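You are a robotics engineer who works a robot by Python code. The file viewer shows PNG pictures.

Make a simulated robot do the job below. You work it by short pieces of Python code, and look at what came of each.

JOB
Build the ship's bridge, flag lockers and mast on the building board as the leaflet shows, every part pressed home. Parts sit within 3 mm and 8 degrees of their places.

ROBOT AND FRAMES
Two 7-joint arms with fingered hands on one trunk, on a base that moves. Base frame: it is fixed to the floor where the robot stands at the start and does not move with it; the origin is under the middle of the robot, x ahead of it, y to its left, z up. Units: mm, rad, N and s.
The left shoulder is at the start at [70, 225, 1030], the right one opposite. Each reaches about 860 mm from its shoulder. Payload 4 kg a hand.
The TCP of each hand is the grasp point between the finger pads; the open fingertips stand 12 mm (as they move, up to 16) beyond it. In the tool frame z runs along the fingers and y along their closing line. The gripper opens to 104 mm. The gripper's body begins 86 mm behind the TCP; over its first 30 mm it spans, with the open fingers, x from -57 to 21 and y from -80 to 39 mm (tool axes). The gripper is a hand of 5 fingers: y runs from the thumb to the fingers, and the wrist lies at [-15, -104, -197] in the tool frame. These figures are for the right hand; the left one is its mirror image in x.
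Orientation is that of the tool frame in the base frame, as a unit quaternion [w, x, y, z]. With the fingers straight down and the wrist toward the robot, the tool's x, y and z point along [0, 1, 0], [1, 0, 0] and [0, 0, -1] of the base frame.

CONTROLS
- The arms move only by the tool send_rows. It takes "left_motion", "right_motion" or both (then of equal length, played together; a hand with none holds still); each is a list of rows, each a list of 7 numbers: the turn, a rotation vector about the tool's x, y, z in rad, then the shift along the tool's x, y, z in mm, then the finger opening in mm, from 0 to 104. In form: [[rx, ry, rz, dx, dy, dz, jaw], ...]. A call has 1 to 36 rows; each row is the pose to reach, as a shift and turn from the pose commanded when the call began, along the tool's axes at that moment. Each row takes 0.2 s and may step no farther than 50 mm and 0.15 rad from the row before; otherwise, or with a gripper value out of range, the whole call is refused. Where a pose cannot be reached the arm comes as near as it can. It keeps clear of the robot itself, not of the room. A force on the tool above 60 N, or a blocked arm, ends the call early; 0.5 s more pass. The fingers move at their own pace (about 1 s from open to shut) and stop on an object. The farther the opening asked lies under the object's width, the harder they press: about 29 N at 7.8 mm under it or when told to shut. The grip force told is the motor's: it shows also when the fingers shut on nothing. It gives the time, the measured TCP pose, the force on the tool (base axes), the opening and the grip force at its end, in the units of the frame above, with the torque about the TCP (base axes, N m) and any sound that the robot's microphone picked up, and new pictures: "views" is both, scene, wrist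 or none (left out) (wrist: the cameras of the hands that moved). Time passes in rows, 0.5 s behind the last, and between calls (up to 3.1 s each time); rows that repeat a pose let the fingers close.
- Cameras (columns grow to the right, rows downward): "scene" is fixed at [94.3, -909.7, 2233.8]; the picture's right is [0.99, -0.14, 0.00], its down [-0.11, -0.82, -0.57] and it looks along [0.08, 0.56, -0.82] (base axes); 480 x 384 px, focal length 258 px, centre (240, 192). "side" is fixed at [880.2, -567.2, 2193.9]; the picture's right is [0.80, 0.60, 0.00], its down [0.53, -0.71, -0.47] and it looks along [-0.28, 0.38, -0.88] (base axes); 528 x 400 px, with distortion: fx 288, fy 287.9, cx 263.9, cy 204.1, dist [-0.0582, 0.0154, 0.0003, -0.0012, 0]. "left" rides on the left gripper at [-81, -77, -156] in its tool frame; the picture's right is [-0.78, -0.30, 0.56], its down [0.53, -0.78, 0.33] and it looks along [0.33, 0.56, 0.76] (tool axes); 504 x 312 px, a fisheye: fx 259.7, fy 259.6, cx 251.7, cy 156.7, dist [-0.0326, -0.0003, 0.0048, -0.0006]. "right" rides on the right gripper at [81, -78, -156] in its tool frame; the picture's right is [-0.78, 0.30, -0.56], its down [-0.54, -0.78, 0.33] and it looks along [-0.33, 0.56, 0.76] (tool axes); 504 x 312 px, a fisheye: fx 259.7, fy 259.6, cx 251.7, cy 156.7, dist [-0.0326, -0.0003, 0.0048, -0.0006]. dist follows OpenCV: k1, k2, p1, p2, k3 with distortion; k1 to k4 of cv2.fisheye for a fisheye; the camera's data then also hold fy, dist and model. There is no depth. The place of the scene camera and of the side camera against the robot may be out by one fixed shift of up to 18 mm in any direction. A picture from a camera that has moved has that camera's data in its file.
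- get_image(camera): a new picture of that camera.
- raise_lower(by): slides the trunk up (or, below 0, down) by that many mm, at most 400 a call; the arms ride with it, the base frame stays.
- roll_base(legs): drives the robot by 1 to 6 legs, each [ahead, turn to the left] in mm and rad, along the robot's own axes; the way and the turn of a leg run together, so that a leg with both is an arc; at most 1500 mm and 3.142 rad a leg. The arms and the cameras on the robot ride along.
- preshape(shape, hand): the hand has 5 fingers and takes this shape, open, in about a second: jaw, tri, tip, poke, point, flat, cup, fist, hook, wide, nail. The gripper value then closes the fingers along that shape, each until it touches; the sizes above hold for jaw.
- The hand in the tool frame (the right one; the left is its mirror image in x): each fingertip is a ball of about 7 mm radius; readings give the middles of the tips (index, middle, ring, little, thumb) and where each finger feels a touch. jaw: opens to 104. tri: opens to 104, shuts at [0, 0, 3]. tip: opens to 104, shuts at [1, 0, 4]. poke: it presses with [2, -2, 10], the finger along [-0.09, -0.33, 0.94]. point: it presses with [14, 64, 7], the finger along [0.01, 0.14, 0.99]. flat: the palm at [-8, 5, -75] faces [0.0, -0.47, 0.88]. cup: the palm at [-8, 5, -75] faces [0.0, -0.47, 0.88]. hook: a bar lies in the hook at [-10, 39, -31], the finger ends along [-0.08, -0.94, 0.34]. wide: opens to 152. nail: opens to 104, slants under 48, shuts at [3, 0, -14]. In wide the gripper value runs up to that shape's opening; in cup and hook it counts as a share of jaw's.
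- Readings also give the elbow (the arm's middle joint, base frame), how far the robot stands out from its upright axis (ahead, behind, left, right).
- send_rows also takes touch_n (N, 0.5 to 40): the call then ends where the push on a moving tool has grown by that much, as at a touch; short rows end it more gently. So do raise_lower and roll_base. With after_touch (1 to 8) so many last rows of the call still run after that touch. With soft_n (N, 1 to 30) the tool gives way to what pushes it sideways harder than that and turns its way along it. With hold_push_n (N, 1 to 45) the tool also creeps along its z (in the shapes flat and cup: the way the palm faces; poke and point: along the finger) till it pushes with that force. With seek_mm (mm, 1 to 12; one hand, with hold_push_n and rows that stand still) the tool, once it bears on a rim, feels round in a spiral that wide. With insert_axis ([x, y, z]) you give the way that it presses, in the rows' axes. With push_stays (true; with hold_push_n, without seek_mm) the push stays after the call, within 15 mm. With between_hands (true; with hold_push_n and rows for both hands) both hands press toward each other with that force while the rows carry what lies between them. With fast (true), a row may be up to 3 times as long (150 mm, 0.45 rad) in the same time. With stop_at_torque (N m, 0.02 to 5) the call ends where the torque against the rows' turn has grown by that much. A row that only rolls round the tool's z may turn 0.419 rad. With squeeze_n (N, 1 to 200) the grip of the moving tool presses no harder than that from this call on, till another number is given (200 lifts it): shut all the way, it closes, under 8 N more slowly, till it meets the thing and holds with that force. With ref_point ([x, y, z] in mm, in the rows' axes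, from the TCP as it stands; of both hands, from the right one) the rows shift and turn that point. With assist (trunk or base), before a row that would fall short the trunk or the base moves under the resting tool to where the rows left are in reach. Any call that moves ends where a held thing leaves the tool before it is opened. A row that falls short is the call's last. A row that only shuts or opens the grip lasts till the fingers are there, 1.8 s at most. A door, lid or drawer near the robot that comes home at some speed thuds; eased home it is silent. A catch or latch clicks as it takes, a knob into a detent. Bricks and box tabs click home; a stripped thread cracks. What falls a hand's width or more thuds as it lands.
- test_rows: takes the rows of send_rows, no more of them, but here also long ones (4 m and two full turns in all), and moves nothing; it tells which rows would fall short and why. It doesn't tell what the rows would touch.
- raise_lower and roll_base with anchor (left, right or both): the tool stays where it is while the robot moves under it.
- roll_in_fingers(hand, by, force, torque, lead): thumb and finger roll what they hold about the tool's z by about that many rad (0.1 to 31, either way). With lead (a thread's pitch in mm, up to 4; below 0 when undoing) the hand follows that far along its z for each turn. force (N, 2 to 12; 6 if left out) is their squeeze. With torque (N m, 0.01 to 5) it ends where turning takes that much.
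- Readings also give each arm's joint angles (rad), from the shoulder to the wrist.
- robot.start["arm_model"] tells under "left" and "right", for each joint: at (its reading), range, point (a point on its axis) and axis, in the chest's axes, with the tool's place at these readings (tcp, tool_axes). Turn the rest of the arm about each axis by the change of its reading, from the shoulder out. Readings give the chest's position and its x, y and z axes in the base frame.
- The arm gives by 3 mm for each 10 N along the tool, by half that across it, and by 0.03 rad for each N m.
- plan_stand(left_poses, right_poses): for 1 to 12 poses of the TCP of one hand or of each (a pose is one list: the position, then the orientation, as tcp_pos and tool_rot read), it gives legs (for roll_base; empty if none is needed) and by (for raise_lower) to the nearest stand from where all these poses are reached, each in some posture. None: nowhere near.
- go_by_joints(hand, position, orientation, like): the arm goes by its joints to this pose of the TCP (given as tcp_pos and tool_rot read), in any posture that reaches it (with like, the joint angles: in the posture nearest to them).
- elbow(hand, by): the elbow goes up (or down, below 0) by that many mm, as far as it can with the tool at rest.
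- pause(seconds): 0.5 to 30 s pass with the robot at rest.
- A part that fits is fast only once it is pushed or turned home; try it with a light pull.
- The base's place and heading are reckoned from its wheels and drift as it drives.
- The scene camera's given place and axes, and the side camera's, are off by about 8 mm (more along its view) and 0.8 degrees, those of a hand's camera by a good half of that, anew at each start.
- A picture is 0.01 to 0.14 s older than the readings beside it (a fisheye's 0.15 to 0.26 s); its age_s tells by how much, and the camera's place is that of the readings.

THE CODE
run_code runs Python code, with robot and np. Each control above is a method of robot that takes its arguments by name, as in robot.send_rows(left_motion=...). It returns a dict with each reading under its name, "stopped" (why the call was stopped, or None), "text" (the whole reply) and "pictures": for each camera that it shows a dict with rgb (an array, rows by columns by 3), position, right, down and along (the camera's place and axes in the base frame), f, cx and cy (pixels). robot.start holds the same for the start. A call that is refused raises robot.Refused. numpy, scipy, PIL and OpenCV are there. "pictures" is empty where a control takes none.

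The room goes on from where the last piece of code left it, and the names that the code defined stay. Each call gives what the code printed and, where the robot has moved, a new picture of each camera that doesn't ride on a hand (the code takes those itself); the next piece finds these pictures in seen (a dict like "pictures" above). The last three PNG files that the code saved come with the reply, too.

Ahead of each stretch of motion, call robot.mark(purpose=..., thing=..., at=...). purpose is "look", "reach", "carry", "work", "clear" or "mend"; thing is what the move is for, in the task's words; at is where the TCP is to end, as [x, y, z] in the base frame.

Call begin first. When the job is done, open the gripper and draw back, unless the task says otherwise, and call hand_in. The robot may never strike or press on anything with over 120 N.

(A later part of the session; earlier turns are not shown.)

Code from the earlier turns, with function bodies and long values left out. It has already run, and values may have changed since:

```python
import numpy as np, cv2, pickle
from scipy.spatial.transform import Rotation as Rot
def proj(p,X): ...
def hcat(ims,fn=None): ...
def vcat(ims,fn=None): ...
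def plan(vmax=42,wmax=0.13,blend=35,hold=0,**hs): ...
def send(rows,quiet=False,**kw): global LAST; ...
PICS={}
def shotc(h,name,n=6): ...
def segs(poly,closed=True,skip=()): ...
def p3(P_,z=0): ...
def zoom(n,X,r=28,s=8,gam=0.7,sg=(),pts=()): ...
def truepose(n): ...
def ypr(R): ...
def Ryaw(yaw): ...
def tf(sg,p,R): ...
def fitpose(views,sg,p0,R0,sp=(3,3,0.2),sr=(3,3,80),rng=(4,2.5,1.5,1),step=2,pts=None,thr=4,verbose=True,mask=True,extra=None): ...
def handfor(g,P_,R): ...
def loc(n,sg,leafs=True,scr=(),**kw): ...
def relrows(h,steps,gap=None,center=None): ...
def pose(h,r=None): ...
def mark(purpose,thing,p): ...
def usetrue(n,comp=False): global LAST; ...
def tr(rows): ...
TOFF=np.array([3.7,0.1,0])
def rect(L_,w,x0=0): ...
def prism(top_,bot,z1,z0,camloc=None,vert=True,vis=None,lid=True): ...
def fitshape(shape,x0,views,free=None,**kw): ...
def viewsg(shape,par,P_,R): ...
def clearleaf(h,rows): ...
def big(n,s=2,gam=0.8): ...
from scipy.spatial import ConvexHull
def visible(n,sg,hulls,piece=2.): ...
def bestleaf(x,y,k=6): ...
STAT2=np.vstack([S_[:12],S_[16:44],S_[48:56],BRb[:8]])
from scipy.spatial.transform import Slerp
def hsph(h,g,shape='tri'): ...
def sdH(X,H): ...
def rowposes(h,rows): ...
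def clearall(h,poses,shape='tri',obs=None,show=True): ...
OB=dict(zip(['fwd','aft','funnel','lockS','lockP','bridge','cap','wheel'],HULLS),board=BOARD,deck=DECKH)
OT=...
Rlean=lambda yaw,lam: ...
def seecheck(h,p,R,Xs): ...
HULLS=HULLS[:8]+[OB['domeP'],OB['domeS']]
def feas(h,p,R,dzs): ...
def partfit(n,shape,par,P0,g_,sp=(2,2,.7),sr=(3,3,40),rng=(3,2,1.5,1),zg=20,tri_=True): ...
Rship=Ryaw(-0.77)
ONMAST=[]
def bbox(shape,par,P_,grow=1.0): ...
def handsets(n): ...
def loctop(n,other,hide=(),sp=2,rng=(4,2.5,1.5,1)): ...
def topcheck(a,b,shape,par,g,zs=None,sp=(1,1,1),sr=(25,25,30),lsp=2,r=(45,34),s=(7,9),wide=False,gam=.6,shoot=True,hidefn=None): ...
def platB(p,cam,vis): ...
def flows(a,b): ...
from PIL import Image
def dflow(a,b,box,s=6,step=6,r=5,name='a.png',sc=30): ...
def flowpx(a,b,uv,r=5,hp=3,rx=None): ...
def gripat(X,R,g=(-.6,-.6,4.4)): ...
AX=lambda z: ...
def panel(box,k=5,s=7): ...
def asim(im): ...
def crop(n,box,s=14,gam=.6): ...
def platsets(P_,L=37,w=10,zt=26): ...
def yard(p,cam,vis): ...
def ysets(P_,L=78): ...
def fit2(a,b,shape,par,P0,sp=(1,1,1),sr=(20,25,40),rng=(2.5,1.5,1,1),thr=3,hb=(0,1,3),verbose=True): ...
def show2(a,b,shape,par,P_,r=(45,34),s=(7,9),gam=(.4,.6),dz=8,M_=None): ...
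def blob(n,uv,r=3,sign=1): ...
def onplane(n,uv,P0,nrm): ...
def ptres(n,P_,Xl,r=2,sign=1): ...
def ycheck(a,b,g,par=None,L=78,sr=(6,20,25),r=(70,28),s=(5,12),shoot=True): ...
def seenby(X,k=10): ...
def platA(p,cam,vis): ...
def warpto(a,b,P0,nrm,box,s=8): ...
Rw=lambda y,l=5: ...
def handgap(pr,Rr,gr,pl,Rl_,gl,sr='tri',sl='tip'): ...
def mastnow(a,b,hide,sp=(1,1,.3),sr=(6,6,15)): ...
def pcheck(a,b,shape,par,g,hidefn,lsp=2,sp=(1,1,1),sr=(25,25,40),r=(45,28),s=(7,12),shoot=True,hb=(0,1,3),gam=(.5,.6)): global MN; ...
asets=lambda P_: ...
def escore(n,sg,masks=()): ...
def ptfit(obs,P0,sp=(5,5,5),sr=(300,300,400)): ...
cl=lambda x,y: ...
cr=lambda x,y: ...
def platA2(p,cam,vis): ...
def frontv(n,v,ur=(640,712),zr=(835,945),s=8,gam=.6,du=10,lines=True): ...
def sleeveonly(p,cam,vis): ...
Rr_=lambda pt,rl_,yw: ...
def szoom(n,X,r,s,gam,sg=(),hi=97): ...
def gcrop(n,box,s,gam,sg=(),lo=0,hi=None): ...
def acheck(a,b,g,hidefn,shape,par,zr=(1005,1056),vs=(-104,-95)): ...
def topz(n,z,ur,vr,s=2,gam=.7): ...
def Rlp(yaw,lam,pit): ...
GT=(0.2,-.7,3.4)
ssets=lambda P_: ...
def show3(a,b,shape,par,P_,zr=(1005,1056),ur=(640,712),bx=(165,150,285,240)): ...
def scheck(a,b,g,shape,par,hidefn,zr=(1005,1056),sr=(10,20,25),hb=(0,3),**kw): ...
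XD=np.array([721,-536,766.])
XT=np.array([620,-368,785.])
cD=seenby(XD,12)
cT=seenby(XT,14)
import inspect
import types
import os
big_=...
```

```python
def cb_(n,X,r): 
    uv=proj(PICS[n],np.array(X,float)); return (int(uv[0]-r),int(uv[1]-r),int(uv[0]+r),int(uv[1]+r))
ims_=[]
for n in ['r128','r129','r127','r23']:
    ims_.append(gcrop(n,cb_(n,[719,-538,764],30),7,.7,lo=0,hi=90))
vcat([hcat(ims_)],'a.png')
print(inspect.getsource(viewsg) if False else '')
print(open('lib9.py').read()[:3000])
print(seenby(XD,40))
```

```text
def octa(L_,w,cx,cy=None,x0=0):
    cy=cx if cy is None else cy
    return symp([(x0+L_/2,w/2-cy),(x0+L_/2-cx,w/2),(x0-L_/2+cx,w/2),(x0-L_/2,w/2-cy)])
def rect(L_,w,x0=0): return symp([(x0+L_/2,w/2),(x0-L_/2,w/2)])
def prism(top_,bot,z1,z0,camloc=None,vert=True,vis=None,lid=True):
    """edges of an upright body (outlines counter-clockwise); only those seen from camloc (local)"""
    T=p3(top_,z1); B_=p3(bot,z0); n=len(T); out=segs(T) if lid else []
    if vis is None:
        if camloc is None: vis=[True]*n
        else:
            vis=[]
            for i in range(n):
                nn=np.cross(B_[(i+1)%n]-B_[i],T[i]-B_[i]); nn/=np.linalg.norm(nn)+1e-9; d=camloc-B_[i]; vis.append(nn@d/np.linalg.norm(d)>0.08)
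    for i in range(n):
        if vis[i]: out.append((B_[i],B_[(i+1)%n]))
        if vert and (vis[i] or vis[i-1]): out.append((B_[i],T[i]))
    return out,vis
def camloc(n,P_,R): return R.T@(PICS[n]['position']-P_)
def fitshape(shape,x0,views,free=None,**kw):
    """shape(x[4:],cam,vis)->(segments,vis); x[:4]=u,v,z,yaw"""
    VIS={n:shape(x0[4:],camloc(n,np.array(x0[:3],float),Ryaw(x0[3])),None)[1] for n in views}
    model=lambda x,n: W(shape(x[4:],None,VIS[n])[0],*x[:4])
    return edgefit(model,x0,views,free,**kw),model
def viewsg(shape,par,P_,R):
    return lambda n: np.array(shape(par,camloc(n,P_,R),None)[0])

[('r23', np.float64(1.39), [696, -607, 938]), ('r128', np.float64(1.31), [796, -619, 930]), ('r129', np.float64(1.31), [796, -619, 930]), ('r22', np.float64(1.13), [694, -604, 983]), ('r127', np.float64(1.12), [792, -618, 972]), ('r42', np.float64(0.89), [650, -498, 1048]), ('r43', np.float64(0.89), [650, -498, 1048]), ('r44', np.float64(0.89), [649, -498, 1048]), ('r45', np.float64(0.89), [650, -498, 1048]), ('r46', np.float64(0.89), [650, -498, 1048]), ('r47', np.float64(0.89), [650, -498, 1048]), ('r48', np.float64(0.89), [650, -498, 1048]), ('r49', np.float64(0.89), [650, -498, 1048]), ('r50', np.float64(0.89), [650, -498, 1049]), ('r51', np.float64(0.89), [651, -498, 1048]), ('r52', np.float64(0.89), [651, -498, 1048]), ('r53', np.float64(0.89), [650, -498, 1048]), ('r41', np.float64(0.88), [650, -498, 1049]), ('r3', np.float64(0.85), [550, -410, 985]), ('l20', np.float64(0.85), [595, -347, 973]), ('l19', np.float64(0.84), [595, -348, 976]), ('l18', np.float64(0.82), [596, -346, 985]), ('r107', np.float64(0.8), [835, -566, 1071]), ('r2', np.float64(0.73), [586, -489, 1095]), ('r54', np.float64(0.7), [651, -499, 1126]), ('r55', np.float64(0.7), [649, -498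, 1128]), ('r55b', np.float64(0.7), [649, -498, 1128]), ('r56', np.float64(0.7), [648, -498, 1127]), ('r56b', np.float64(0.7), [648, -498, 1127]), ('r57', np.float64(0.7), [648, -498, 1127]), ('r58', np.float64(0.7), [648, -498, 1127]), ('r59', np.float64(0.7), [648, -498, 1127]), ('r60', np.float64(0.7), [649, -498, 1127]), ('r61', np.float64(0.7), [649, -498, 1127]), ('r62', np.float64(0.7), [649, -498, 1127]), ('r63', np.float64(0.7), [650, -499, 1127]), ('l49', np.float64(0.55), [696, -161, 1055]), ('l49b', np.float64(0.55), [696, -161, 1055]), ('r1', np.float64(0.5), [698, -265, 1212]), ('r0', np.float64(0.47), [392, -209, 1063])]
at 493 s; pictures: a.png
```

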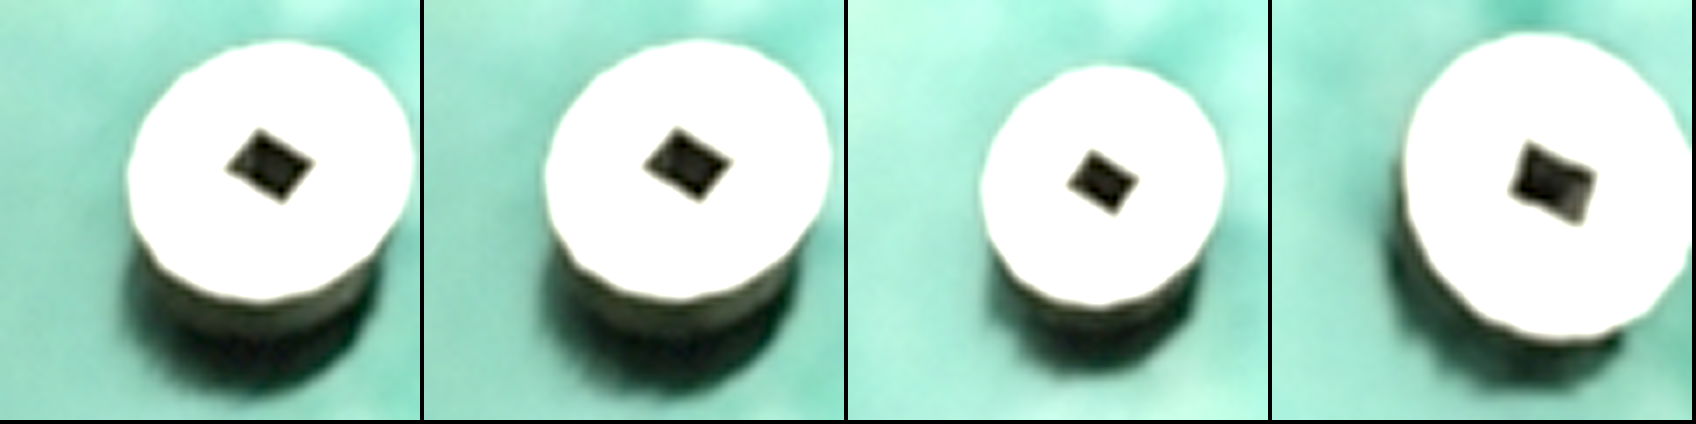

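```python
def disc(p,cam,vis):
    r_,hb_,H_=p[:3]   # radius, band height, total height; origin at the bottom
    n=24; th=2*np.pi*np.arange(n)/n; o=np.c_[r_*np.cos(th),r_*np.sin(th)]
    out,vis=prism(o,o,H_,H_-hb_,cam,vert=False,vis=vis)
    out=out+segs(p3(rect(9.2,7.2),H_))
    return out,vis
xdi,mdi=fitshape(disc,np.array([721.7,-533.6,759.5,11.5,15.7,7,10.7]),['r23','r128','r22','r127'],free=[0,1,3,4,5,6])
print(xdi)
vcat([hcat([gcrop(n,cb_(n,[720,-535,766],30),7,.5,sg=mdi(np.array(xdi),n)) for n in ['r128','r127','r23','r22']])],'a.png')
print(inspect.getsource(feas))
for yaw in (11.5,0,25):
  for lam in (-10,0,10,20):
    R_=Rlean(yaw,lam); print(yaw,lam,feas('right',gripat([721.7,-533.6,767.5],R_,GT),R_,[-60,0,40]),'|',feas('right',gripat([721.7,-533.6,830],R_,GT),R_,[0]))
```

```text
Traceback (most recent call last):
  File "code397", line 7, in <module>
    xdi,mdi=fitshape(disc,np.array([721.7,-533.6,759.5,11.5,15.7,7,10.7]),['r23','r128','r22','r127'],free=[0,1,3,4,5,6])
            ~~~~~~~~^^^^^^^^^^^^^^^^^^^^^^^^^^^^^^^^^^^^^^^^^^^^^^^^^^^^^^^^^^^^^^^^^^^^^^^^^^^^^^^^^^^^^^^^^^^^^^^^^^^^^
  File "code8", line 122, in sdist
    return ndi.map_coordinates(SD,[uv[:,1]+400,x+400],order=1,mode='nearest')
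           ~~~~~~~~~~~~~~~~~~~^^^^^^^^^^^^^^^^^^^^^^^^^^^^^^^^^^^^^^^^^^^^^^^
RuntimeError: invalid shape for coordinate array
at 493 s; pictures: none, as the robot has not moved
```

```python
xdi,mdi=fitshape(disc,np.array([721.7,-533.6,759.5,11.5,15.7,7,10.7]),['r23','r128','r22','r127'],free=[0,1,3,4,5,6],mask=False)
print(xdi)
vcat([hcat([gcrop(n,cb_(n,[720,-535,766],30),7,.5,sg=mdi(np.array(xdi),n)) for n in ['r128','r127','r23','r22']])],'a.png')
for yaw in (11.5,0,25):
  for lam in (-10,0,10,20):
    R_=Rlean(yaw,lam); print(yaw,lam,feas('right',gripat([721.7,-533.6,767.5],R_,GT),R_,[-60,0,40]),'|',feas('right',gripat([721.7,-533.6,830],R_,GT),R_,[0]))
```

```text
fit [ 722.32 -534.18  759.5    10.23   15.28    7.43   11.76] n [50, 44, 26, 26] med [0.11, 0.28, 0.26, 0.26]
[ 722.32 -534.18  759.5    10.23   15.28    7.43   11.76]
11.5 -10  4:0.35  4:0.44  4:0.52 |  4:0.35
11.5 0  4:0.25  4:0.34  4:0.42 |  4:0.25
11.5 10  4:0.17  4:0.26  4:0.34 |  4:0.16
11.5 20  4:0.10  4:0.20  4:0.29 |  4:0.09
0 -10  4:0.28  4:0.37  4:0.45 |  4:0.28
0 0  4:0.20  4:0.29  4:0.37 |  4:0.19
0 10  4:0.13  4:0.23  4:0.31 |  4:0.13
0 20  4:0.09  4:0.20  4:0.28 |  4:0.09
25 -10  4:0.45  4:0.54  4:0.61 |  4:0.45
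25 0  4:0.33  4:0.42  4:0.49 |  4:0.33
25 10  4:0.22  4:0.31  4:0.39 |  4:0.22
25 20  4:0.13  4:0.23  4:0.32 |  4:0.13
at 493 s; pictures: a.png
```

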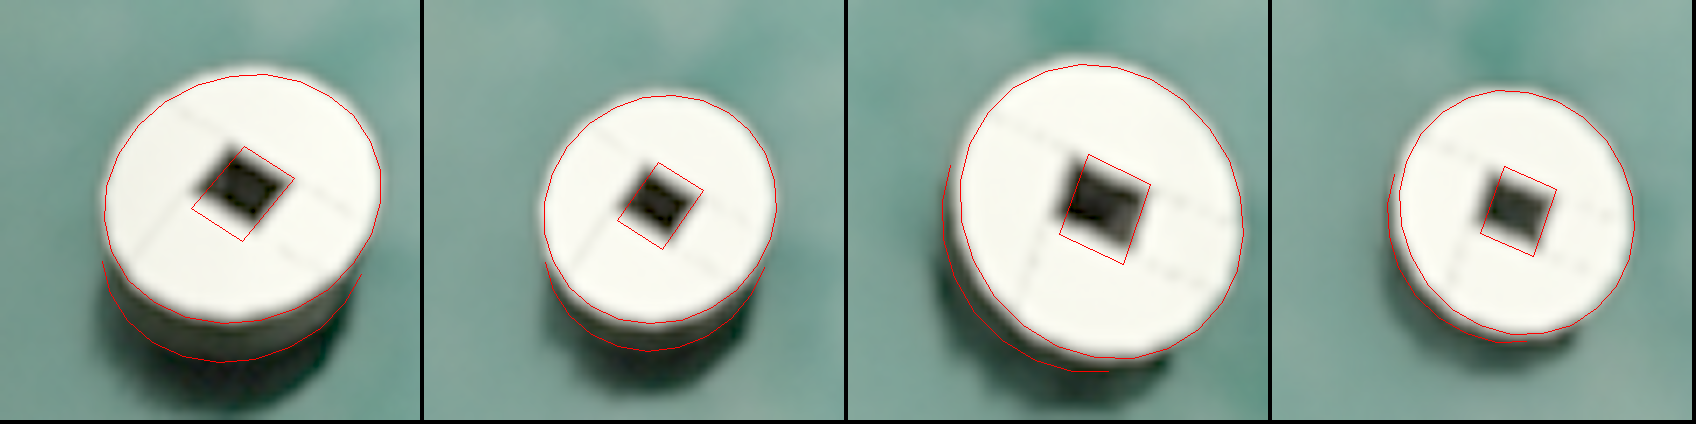

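```python
xdi,mdi=fitshape(disc,np.array([722.3,-534.2,759.5,-78.5,15.4,7.4,11.6]),['r23','r128','r22','r127'],free=[0,1,3,4,5,6],mask=False)
mark('clear','short yard',pose('right')[0])
r=send({'right_motion':[[0,0,0,0,0,0,34]]*2})
shotc('left','l132',4); shotc('right','r153',3)
loc('l132',visible('l132',STAT2,HULLS),True,sp=2,rng=(3,2,1.5,1))
print(flowpx('l131','l132',proj(PICS['l131'],np.array([676.2+30,-104,990.]))),flowpx('l131','l132',proj(PICS['l131'],np.array([676.2-30,-104,990.]))))
vcat([hcat([frontv(n,-104,(610,742),(900,1030),s=6) for n in('l131','l132')])],'a.png')
```

```text
fit [ 722.32 -534.18  759.5   -78.61   15.29    7.45   11.78] n [66, 56, 38, 36] med [0.11, 0.25, 0.23, 0.24]
t 494.2 stopped  
  right T [ 676.84 -104.95  994.3 ] ypr [88.15 -6.06  4.38] F [-0.19  0.05 -0.6 ] Fm [-0.3  -0.07  0.48] gap 31.2 grip 0.1 q [1.759, 0.555, -1.606, 2.149, 1.785, -0.784, 0.045] 
   touch None
loc l132 leaf 6 screws 8 edges 170 0.17 shift [-1.41  0.44 -0.18] [4.23 0.82 1.43] tcp true [773.07 -12.84 940.61] read [774.69 -12.16 940.8 ] [774.27 -13.65 941.59]
(array([ 0.85, -0.13]), array([0.22, 0.26])) (array([ 0.15, -1.22]), array([0.03, 0.24]))
at 494 s; pictures: scene, side, a.png
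```

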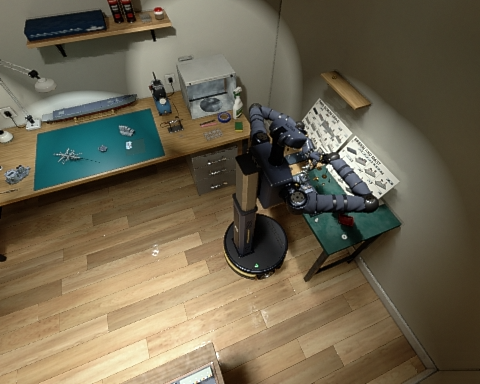

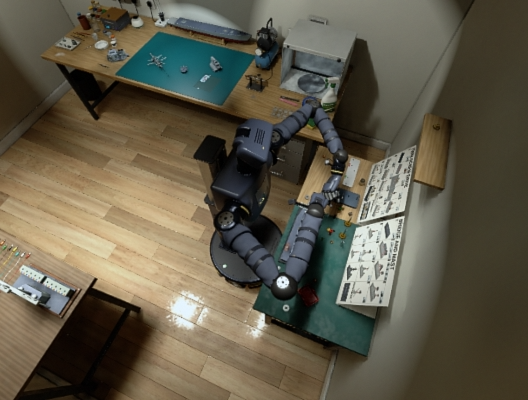

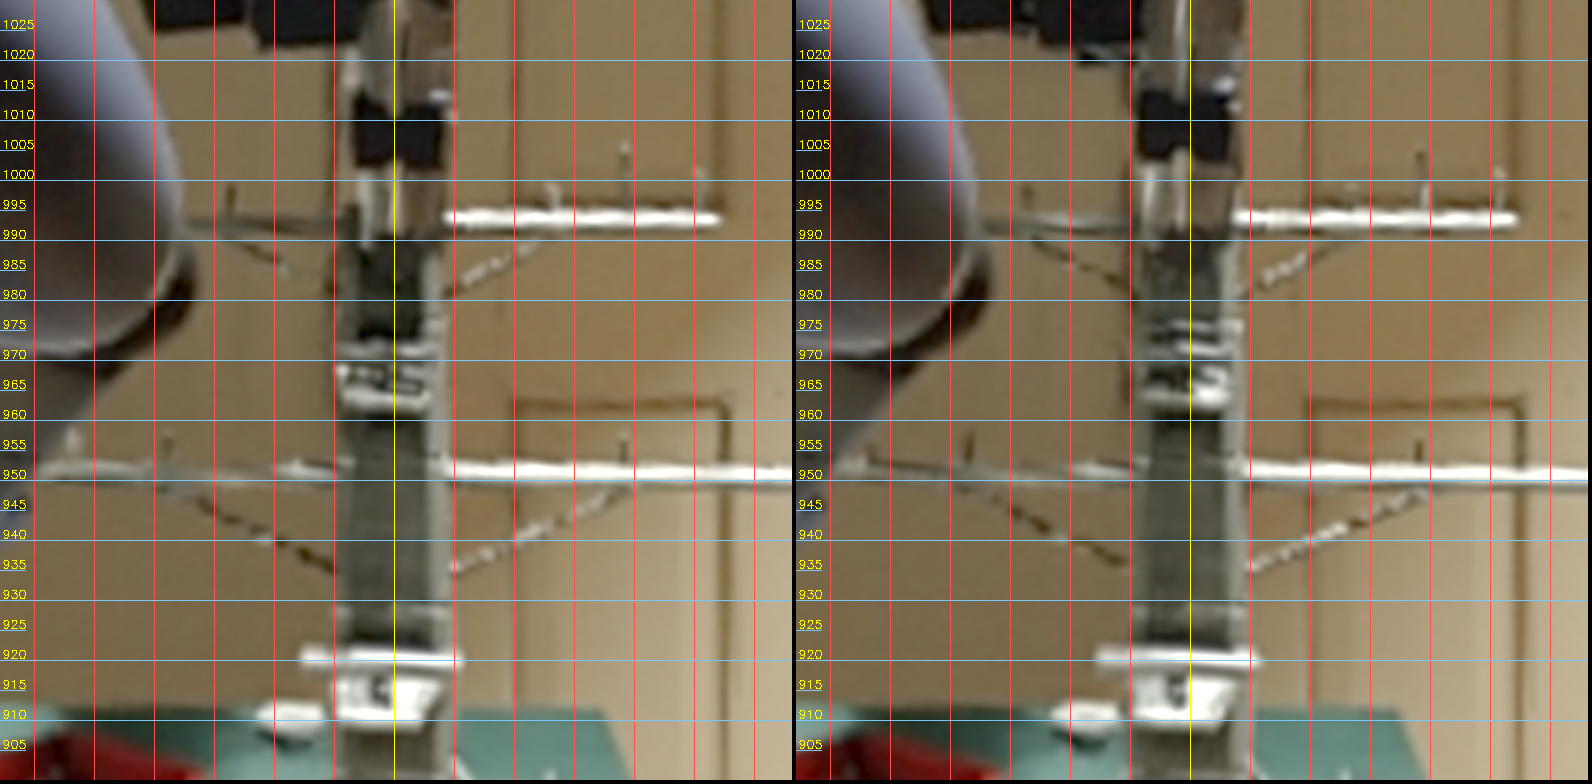

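```python
SYp=(AX(977),Rship)
ONMAST=ONMAST+ssets(SYp)
OB['sleeveS'],OB['armS']=[ConvexHull(s_).equations for s_ in ssets(SYp)]
DI0=(np.array([722.3,-534.2,759.5]),Ryaw(-78.6)); PD=xdi[4:].copy()
RDk=Rlp(11.4,0,1.2)
print(RDk, ypr(RDk))
pDg=gripat([722.3,-534.2,767.6],RDk,GT)
p0,R0=pose('right')
rows=plan(vmax=44,wmax=.135,blend=30,hold=1,right=[(p0+[0,0,52],R0,36),(np.array([680,-190,1052]),Rlp(75,-3,4),42),(np.array([712,-470,930]),Rlp(22,0,1.2),50),(pDg+[0,0,45],RDk,50)])
tr(rows); clearall('right',rowposes('right',rows),'tip',obs=OB|OT); clearleaf('right',rows['right_motion'])
print(seecheck('right',pDg+[0,0,45],RDk,[[722.3,-534.2,771],[737,-534,771],[707,-534,771],[722,-519,771],[722,-549,771]]))
print(seecheck('right',pDg,RDk,[[722.3,-534.2,771],[737,-534,771],[707,-534,771],[722,-519,771],[722,-549,771]]))
```

```text
[[-0.2   0.98  0.02]
 [ 0.98  0.2   0.  ]
 [-0.    0.02 -1.  ]] [11.4 -1.2 -0. ]
15 rows; every row is in reach
[ 677. -105. 1020.] [-0.07  0.11 -0.99] 35 (8, 'sleeveS', [0, -26, 3])
[ 677. -119. 1047.] [-0.07  0.1  -0.99] 37 (20, 'post', [0, 26, 4])
[ 679. -165. 1050.] [-0.04  0.09 -0.99] 40 (23, 'post', [0, 27, 4])
[ 682. -208. 1044.] [-0.03  0.08 -1.  ] 43 (49, 'post', [8, 44, -25])
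[ 687. -249. 1026.] [-0.02  0.07 -1.  ] 44 (82, 'sleeveA', [10, 47, -32])
[ 691. -290. 1008.] [-0.01  0.06 -1.  ] 45 (123, 'sleeveY', [12, 46, -76])
[ 696. -332.  990.] [ 0.    0.05 -1.  ] 46 (111, 'cap', [0, 30, 4])
[ 701. -373.  972.] [ 0.01  0.04 -1.  ] 47 (109, 'funnel', [0, 31, 4])
[ 706. -414.  954.] [ 0.01  0.03 -1.  ] 48 (123, 'funnel', [8, 46, -25])
[ 710. -455.  937.] [ 0.02  0.01 -1.  ] 50 (117, 'aft', [2, 35, -1])
[ 714. -485.  904.] [ 0.02  0.01 -1.  ] 50 (105, 'tray', [0, -34, 3])
[ 718. -507.  865.] [ 0.02  0.01 -1.  ] 50 (68, 'tray', [0, 32, 4])
[ 721. -525.  833.] [ 0.02  0.   -1.  ] 50 (36, 'tray', [0, 32, 4])
[ 723. -534.  816.] [ 0.02  0.   -1.  ] 50 (31, 'tray', [3, 38, -5])
[ 723. -534.  816.] [ 0.02  0.   -1.  ] 50 (31, 'tray', [3, 38, -5])
camera, hand to leaflet [369.79 182.65]
(array([ 625.93, -468.25,  976.9 ]), array([[221.43, 215.04],
       [228.99, 202.89],
       [212.83, 228.03],
       [208.72, 204.7 ],
       [233.18, 225.11]]), array([14.1 , 23.65,  9.57, 29.25,  1.26]))
(array([ 625.93, -468.25,  931.9 ]), array([[248.95, 205.48],
       [256.88, 191.33],
       [239.62, 220.91],
       [234.3 , 193.09],
       [262.25, 217.4 ]]), array([21.04,  4.83,  6.09, 17.11, 10.19]))
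at 494 s; pictures: scene, side
```

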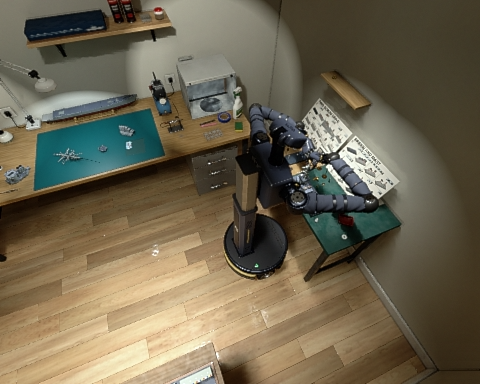

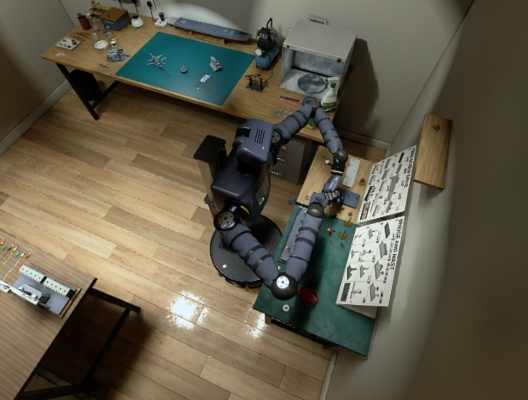

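```python
clearall('right',[(pDg,RDk,50),(pDg,RDk,31)],'tip',obs=OB|OT)
clearall('right',[(pDg+[0,0,0],RDk,50)],'tip',obs={'tray':OT['tray']})
S2=hsph('right',50,'tip'); X=pDg+S2[:,:3]@RDk.T; print('tray',(sdH(X,OT['tray'])-S2[:,3]).min())
rows=plan(vmax=44,wmax=.135,blend=26,hold=1,right=[(p0+[0,0,58],R0,36),(np.array([680,-190,1056]),Rlp(75,-3,4),42),(np.array([712,-470,930]),Rlp(22,0,1.2),50),(pDg+[0,0,45],RDk,50)])
if tr(rows):
    mark('reach','disc',pDg+[0,0,45]); r=send(rows)
    shotc('right','r154',4); shotc('left','l133',4)
    loc('l133',visible('l133',STAT2,HULLS),True,sp=2,rng=(3,2,1.5,1))
    vcat([hcat([big('r154',2) if False else Image.fromarray(np.asarray(PICS['r154']['rgb']).astype(np.uint8)).resize((1008,624),Image.BICUBIC),frontv('l133',-104,(610,742),(930,1034),s=6)])],'a.png')
```

```text
[ 723. -534.  771.] [ 0.02  0.   -1.  ] 50 (-1, 'table', [0, -34, 3])
[ 723. -534.  771.] [ 0.02  0.   -1.  ] 31 (-1, 'table', [0, -24, 3])
[ 723. -534.  771.] [ 0.02  0.   -1.  ] 50 (-1, 'table', [0, -34, 3])
tray 18.654939384457805
16 rows; every row is in reach
t 497.7 stopped  
  right T [ 720.17 -538.16  815.7 ] ypr [11.46 -1.14 -0.1 ] F [-0.07  1.26  0.1 ] Fm  gap 47.2 grip 0.0 q [1.555, 1.74, -2.002, 2.251, 0.904, -0.625, 0.59] 
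   touch None
loc l133 leaf 6 screws 7 edges 169 0.18 shift [-0.98  0.4  -0.9 ] [2.68 1.21 1.46] tcp true [773.29 -12.99 940.32] read [774.47 -12.2  940.9 ] [774.07 -13.68 941.8 ]
at 498 s; pictures: scene, side, a.png
```

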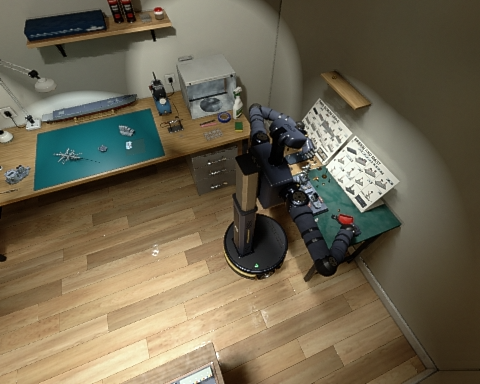

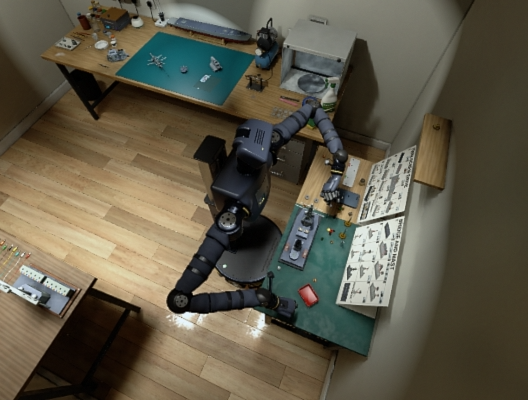

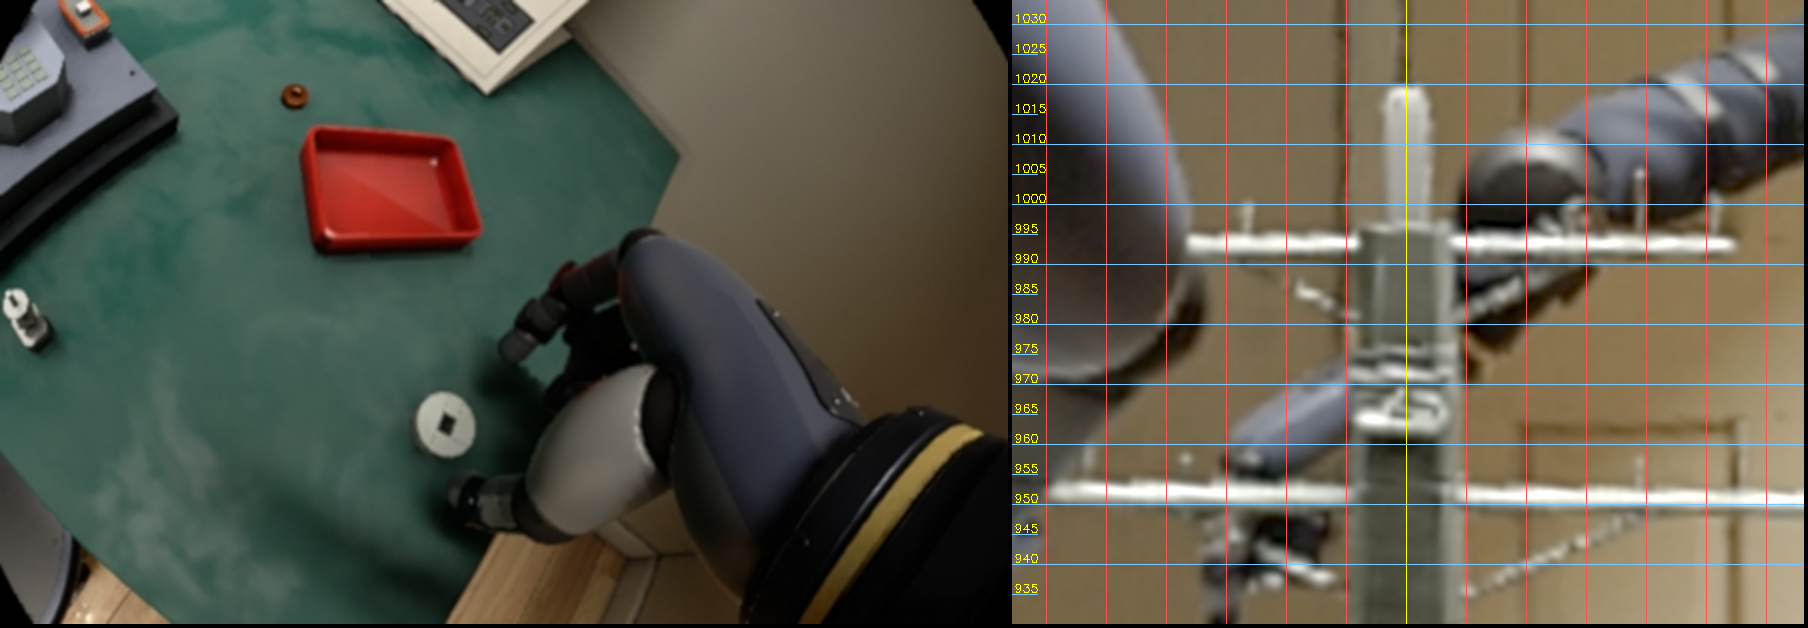

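```python
print(PICS['r154']['tcp'],PICS['r154']['tcpc'],pose('right')[0],TOFF)
loc('r154',visible('r154',STAT2,HULLS),True,sp=2,rng=(4,2.5,1.5,1))
D1_=fitpose(['r154'],viewsg(disc,PD,*DI0),*DI0,sp=(3,3,.1),sr=(1,1,40),rng=(4,2.5,1.5,1),step=.8,mask=False)
vcat([zoom('r154',DI0[0]+[0,0,8],r=30,s=10,sg=tf(viewsg(disc,PD,*D1_)('r154'),*D1_))],'a.png')
print(truepose('r154'))
```

```text
[ 720.17 -538.16  815.7 ] [ 720.65 -537.73  816.53] [ 720.17 -538.16  815.7 ] [0.7 0.  0. ]
loc r154 leaf 0 screws 1 edges 74 0.04 shift [-0.5   1.74  0.68] [0.59 2.53 0.37] tcp true [ 719.77 -535.87  816.92] read [ 720.17 -538.16  815.7 ] [ 720.65 -537.73  816.53]
pose [ 722.91 -536.29  759.5 ] ypr [-78.37   0.     0.  ] d [ 0.61 -2.09 -0.    0.05 -0.01  3.97] sd [ 0.08  0.07  0.1   1.    1.   29.87] [(151, 0.11)]
(array([ 719.77, -535.87,  816.92]), array([[-0.2 ,  0.98,  0.02],
       [ 0.98,  0.2 ,  0.  ],
       [-0.  ,  0.02, -1.  ]]))
at 498 s; pictures: a.png
```

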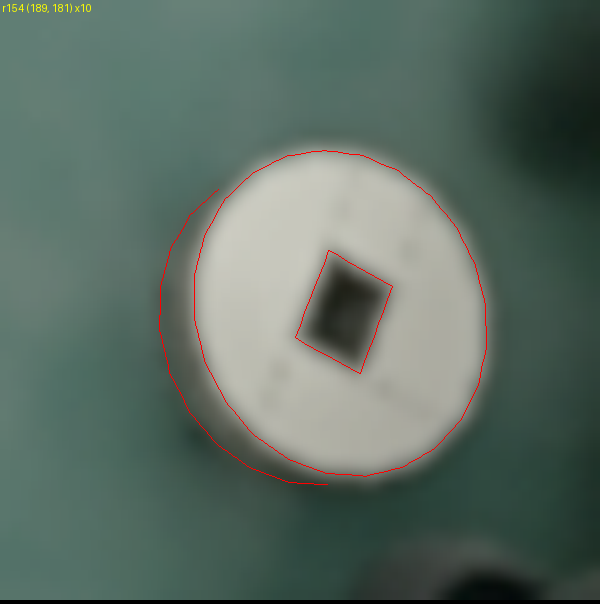

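```python
usetrue('r154')
RDk=Rlp(11.6,0,1.2); pDg=gripat(D1_[0]+[0,0,8.2],RDk,GT); p0,R0=pose('right'); print(pDg-p0)
d=pDg-p0; rv=Rot.from_matrix(RDk@R0.T).as_rotvec()
st=[(np.r_[d[:2]*min(1,f_*1.6),d[2]*f_],rv*min(1,f_*1.6),47) for f_ in (.25,.55,.8,.93,1,1)]
mark('reach','disc',pDg); r=send(relrows('right',st))
shotc('right','r155',4); loc('r155',visible('r155',STAT2,HULLS),True,sp=2,rng=(4,2.5,1.5,1))
D2_,g_=partfit('r155',disc,PD,D1_,47,sp=(3,3,.1),sr=(1,1,30),zg=8.2)
print(r['right_fingertips'])
vcat([zoom('r155',DI0[0]+[0,0,8],r=45,s=8,sg=tf(viewsg(disc,PD,*D2_)('r155'),*D2_))],'a.png')
```

```text
true r154 [ 719.77 -535.87  816.92] [11.52 -1.14 -0.11]
[  3.8   -0.48 -45.81]
t 499.1 stopped  
  right T [ 727.71 -535.96  774.  ] ypr [11.46 -1.2  -0.2 ] F [0.52 0.38 1.9 ] Fm  gap 46.0 grip 0.1 q [1.501, 1.639, -2.103, 2.171, 0.674, -0.518, 0.801] 
   touch [None, None, None, None, [3.3, -36.2, 12.0]]
loc r155 leaf 0 screws 1 edges 32 0.03 shift [-1.1   1.61  0.79] [1.32 1.46 0.17] tcp true [ 726.87 -534.74  773.04] read [ 727.71 -535.96  774.  ] [ 728.2  -536.56  772.48]
pose [ 723.07 -536.52  759.49] ypr [-78.21  -0.01   0.01] d [ 0.16 -0.24 -0.01 -0.13 -0.2   2.8 ] sd [ 0.07  0.06  0.1   0.99  0.99 22.12] [(205, 0.15)]
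grip point in hand [-0.98 -4.2   5.26] axis [-0.    0.02 -1.  ] x [0.01 1.   0.02]
[[0.3, 29.7, 4.3], [-9.2, -3.4, -47.1], [-24.6, -6.6, -55.7], [-37.3, -7.6, -61.6], [0.1, -31.3, 2.8]]
at 499 s; pictures: scene, side, a.png
```

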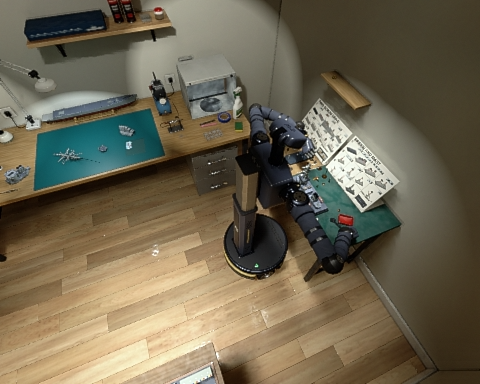

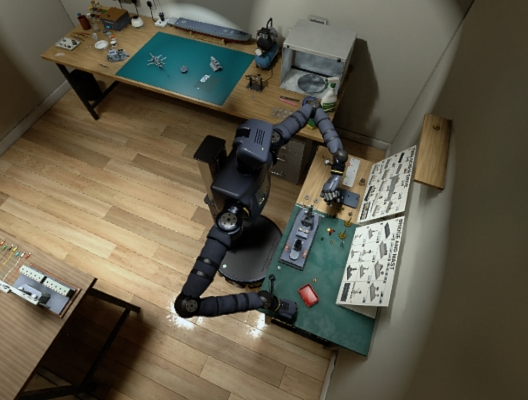

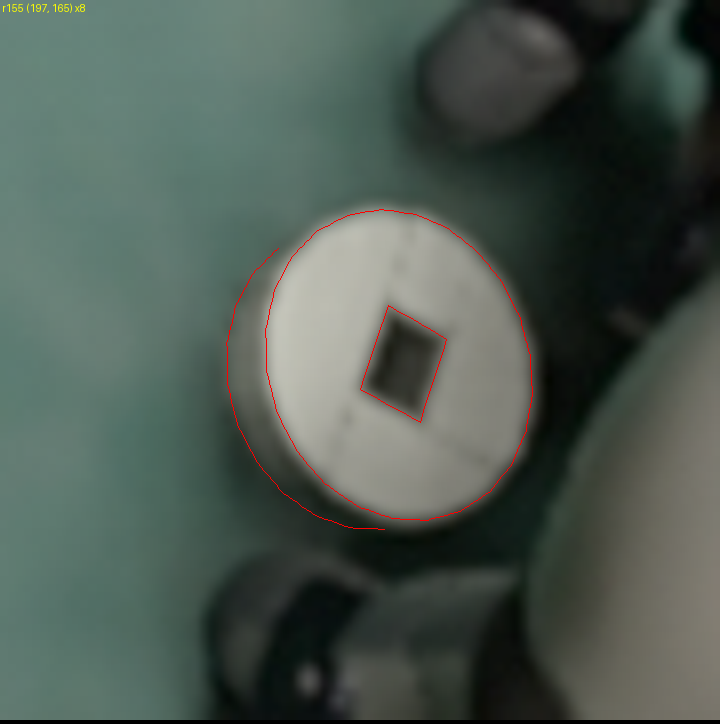

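```python
D2b,g_=partfit('r155',disc,PD,D2_,47,sp=(3,3,3),sr=(1,1,30),zg=8.2)
mark('reach','disc',pose('right')[0]+RDk@[-.7,-3.9,-.5])
r=send({'right_motion':[[0,0,0,-.5,-2.6,-.6,44],[0,0,0,-.7,-3.9,-.6,39],[0,0,0,-.7,-3.9,-.5,0],[0,0,0,-.7,-3.9,-.5,0]]},squeeze_n=7)
print(r['right_fingertips'])
shotc('right','r156',4); loc('r156',visible('r156',STAT2,HULLS),True,sp=2,rng=(4,2.5,1.5,1))
D3_,gDi=partfit('r156',disc,PD,D2_,30,sp=(3,3,.5),sr=(20,20,30),zg=8.2)
vcat([hcat([zoom('r156',DI0[0]+[0,0,8],r=45,s=8,sg=tf(viewsg(disc,PD,*D3_)('r156'),*D3_)),zoom('r156',DI0[0]+[0,0,8],r=45,s=8)])],'a.png')
```

```text
pose [ 723.16 -536.59  759.33] ypr [-78.12  -0.02   0.02] d [ 0.09 -0.07 -0.16 -0.15 -0.22  1.66] sd [ 0.23  0.18  0.41  1.    0.99 22.13] [(205, 0.15)]
grip point in hand [-1.07 -4.13  5.42] axis [-0.    0.02 -1.  ] x [0.01 1.   0.02]
t 501.2 stopped  
  right T [ 723.32 -537.26  773.2 ] ypr [11.46 -1.2  -0.2 ] F [-0.32 -0.02  0.  ] Fm  gap 25.4 grip 6.6 q [1.496, 1.656, -2.103, 2.178, 0.672, -0.513, 0.792] 
   touch [[-0.4, 15.5, 4.4], None, None, None, [-0.1, -14.1, 4.1]]
[[-0.1, 20.1, 3.9], [-8.3, -3.4, -53.8], [-24.7, -6.8, -61.3], [-36.5, -7.5, -68.1], [0.0, -20.4, 3.1]]
loc r156 leaf 0 screws 0 edges 31 0.02 shift [-0.55  0.91  0.49] [ 0.8   0.88 -0.05] tcp true [ 722.12 -536.8   772.  ] read [ 723.32 -537.26  773.2 ] [ 722.82 -537.82  771.65]
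pose [ 722.83 -536.4   759.19] ypr [-77.78  -0.6   -0.23] d [ -0.24   0.12  -0.3  -11.08   2.02   7.57] sd [ 0.27  0.21  0.37  8.85  7.82 22.44] [(208, 0.17)]
grip point in hand [0.34 0.7  4.62] axis [ 0.01  0.03 -1.  ] x [0.01 1.   0.03]
at 501 s; pictures: scene, side, a.png
```

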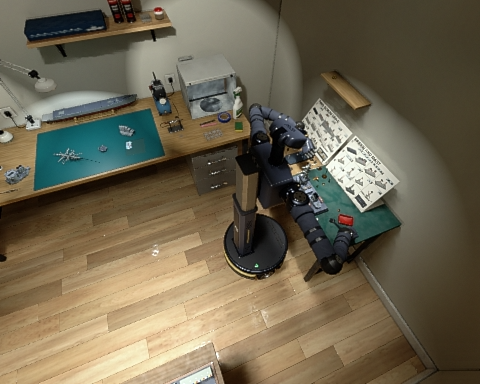

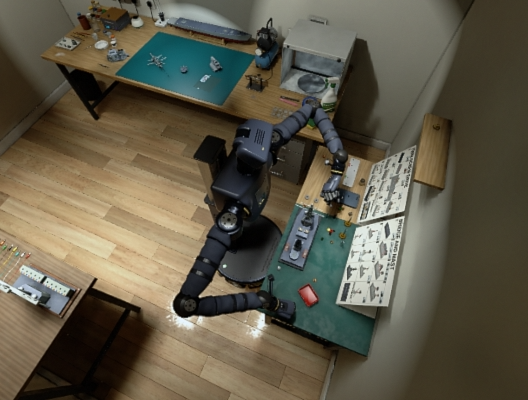

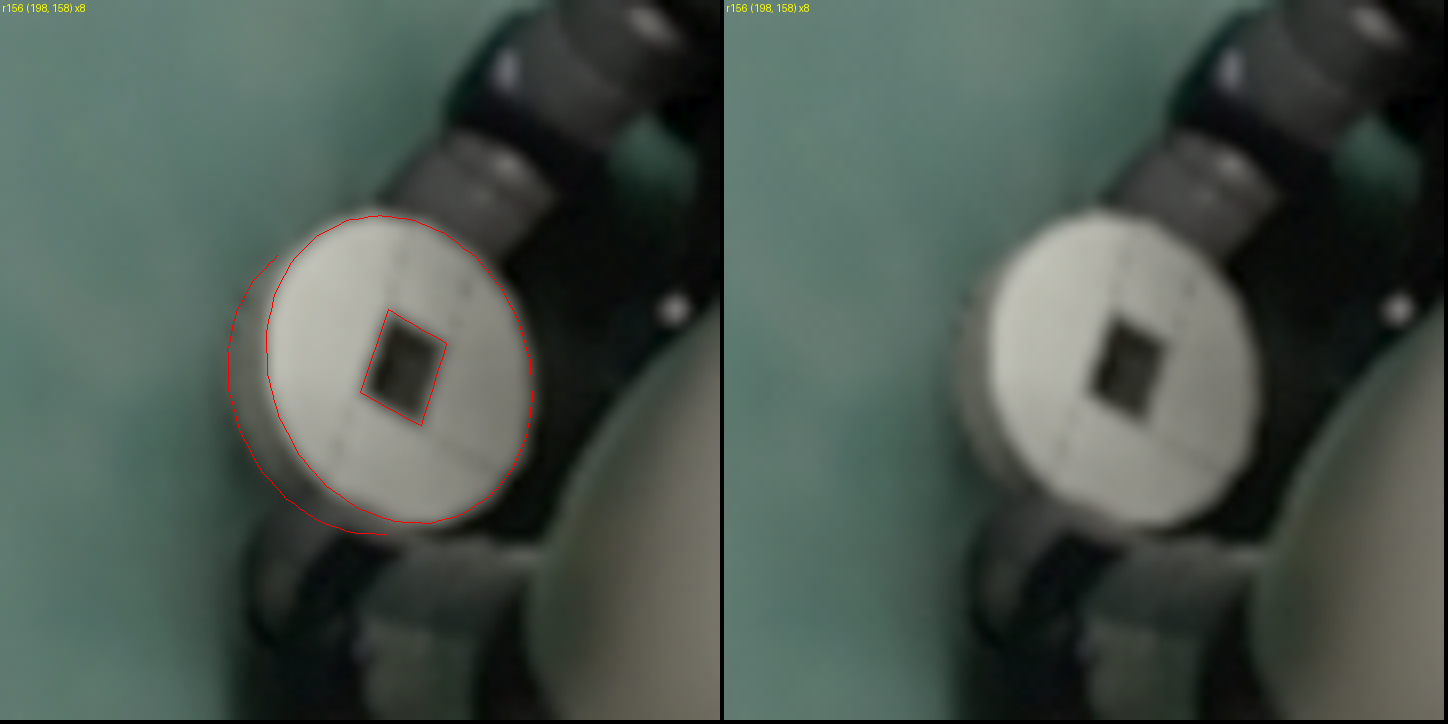

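```python
usetrue('r156')
pH,RH=handfor(gDi,AX(1031),Rship); print(pH,ypr(RH))
p0,R0=pose('right')
sl_=Slerp([0,1],Rot.from_matrix([R0,RH]))
rows=plan(vmax=42,wmax=.13,blend=30,hold=2,right=[(p0+[0,0,55],R0,0),(np.array([708,-440,960]),sl_(.3).as_matrix(),0),(np.array([684,-215,1060]),sl_(.85).as_matrix(),0),(pH+[0,-25,14],RH,0),(pH,RH,0)])
ok=tr(rows); o=clearall('right',[(a,b,28) for a,b,c in rowposes('right',rows)],'tip',obs=OB|OT); clearleaf('right',rows['right_motion'])
print(handgap(pH,RH,28,*pose('left'),30,sr='tip'))
```

```text
true r156 [ 722.12 -536.8   772.  ] [11.44 -1.26 -0.1 ]
[ 676.56 -105.03 1043.8 ] [88.43 -1.49  0.51]
17 rows; every row is in reach
[ 722. -537.  795.] [ 0.02  0.   -1.  ] 28 (23, 'table', [0, -23, 3])
[ 721. -532.  832.] [ 0.02  0.   -1.  ] 28 (39, 'tray', [2, 25, -1])
[ 718. -508.  867.] [ 0.02  0.01 -1.  ] 28 (68, 'tray', [0, -23, 3])
[ 714. -483.  901.] [ 0.02  0.01 -1.  ] 28 (102, 'tray', [0, -23, 3])
[ 711. -458.  935.] [ 0.02  0.01 -1.  ] 28 (120, 'aft', [3, 28, -5])
[ 707. -429.  965.] [ 0.02  0.01 -1.  ] 28 (132, 'funnel', [8, 39, -25])
[ 703. -391.  982.] [ 0.01  0.02 -1.  ] 28 (117, 'funnel', [0, 21, 4])
[ 699. -353.  999.] [ 0.01  0.02 -1.  ] 28 (129, 'cap', [0, 21, 4])
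[ 695. -315. 1016.] [ 0.01  0.02 -1.  ] 28 (133, 'cap', [0, -23, 3])
[ 690. -275. 1033.] [ 0.    0.02 -1.  ] 28 (104, 'sleeveS', [12, 46, -76])
[ 686. -237. 1050.] [ 0.    0.03 -1.  ] 28 (74, 'post', [11, 44, -47])
[ 682. -197. 1060.] [-0.    0.03 -1.  ] 28 (49, 'post', [4, 32, -10])
[ 679. -154. 1058.] [-0.01  0.03 -1.  ] 28 (30, 'post', [0, 21, 4])
[ 677. -122. 1053.] [-0.01  0.03 -1.  ] 28 (24, 'post', [0, 21, 4])
[ 677. -105. 1044.] [-0.01  0.03 -1.  ] 28 (13, 'post', [0, -23, 3])
[ 677. -105. 1044.] [-0.01  0.03 -1.  ] 28 (13, 'post', [0, -23, 3])
[ 677. -105. 1044.] [-0.01  0.03 -1.  ] 28 (13, 'post', [0, -23, 3])
camera, hand to leaflet [360.67 175.09]
(53, [6.0, 36.0, -17.0], [36.0, 28.0, -100.0])
at 501 s; pictures: scene, side
```

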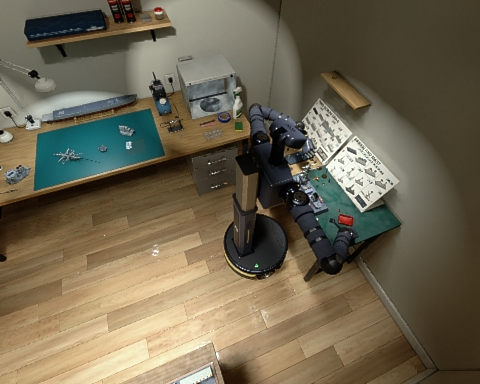

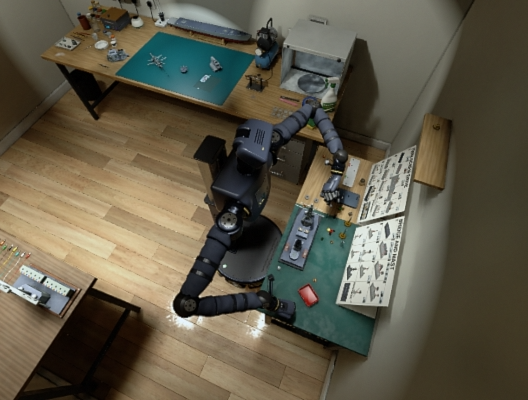

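```python
mark('carry','disc',pH); r=send(rows); print(r['right_fingertips'])
dsets=lambda P_:[np.array([P_[0]+P_[1]@[16*np.cos(a),16*np.sin(a),c] for a in np.arange(12)*np.pi/6 for c in(0,12)])]
Dh=scheck('r157','l134',gDi,disc,PD,dsets,zr=(1005,1056))
```

```text
t 504.8 stopped  
  right T [ 677.49 -107.51 1047.2 ] ypr [88.23 -1.32  0.42] F [0.25 0.14 0.8 ] Fm [-0.32  0.73 -0.08] gap 25.1 grip 7.2 q [1.864, 0.51, -1.499, 2.112, 1.859, -0.951, 0.084] 
   touch [[0.3, 15.4, 4.1], None, None, None, [-0.1, -14.2, 2.9]]
[[-0.1, 20.1, 3.9], [-8.2, -2.3, -59.0], [-24.8, -5.0, -66.2], [-37.3, -5.4, -70.3], [0.0, -20.4, 3.1]]
loc r157 leaf 1 screws 5 edges 200 0.19 shift [ 0.13 -0.47  0.77] [-3.98  2.2   0.68] tcp true [ 677.52 -106.57 1045.28] read [ 677.49 -107.51 1047.2 ] [ 677.8  -105.52 1045.01]
loc l134 leaf 7 screws 7 edges 207 0.2 shift [-1.46  0.52 -0.27] [4.29 0.23 1.71] tcp true [773.01 -12.77 940.55] read [774.59 -12.13 940.7 ] [774.19 -13.69 941.57]
held (array([ 0.99, -1.72, 14.48]), array([-0.32,  0.06, -0.11]))
pose [ 676.95 -105.72 1032.85] ypr [-0.87  1.45 -0.4 ] d [-0.19  0.1   0.37 -0.88 24.28  0.13] sd [ 0.1   0.1   0.09  5.23  6.38 21.34] [(207, 0.25), (62, 0.27)]
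fit (array([ 0.8 , -1.62, 14.85]), array([-0.38,  1.46, -0.1 ]))
at 505 s; pictures: scene, side, a.png
```

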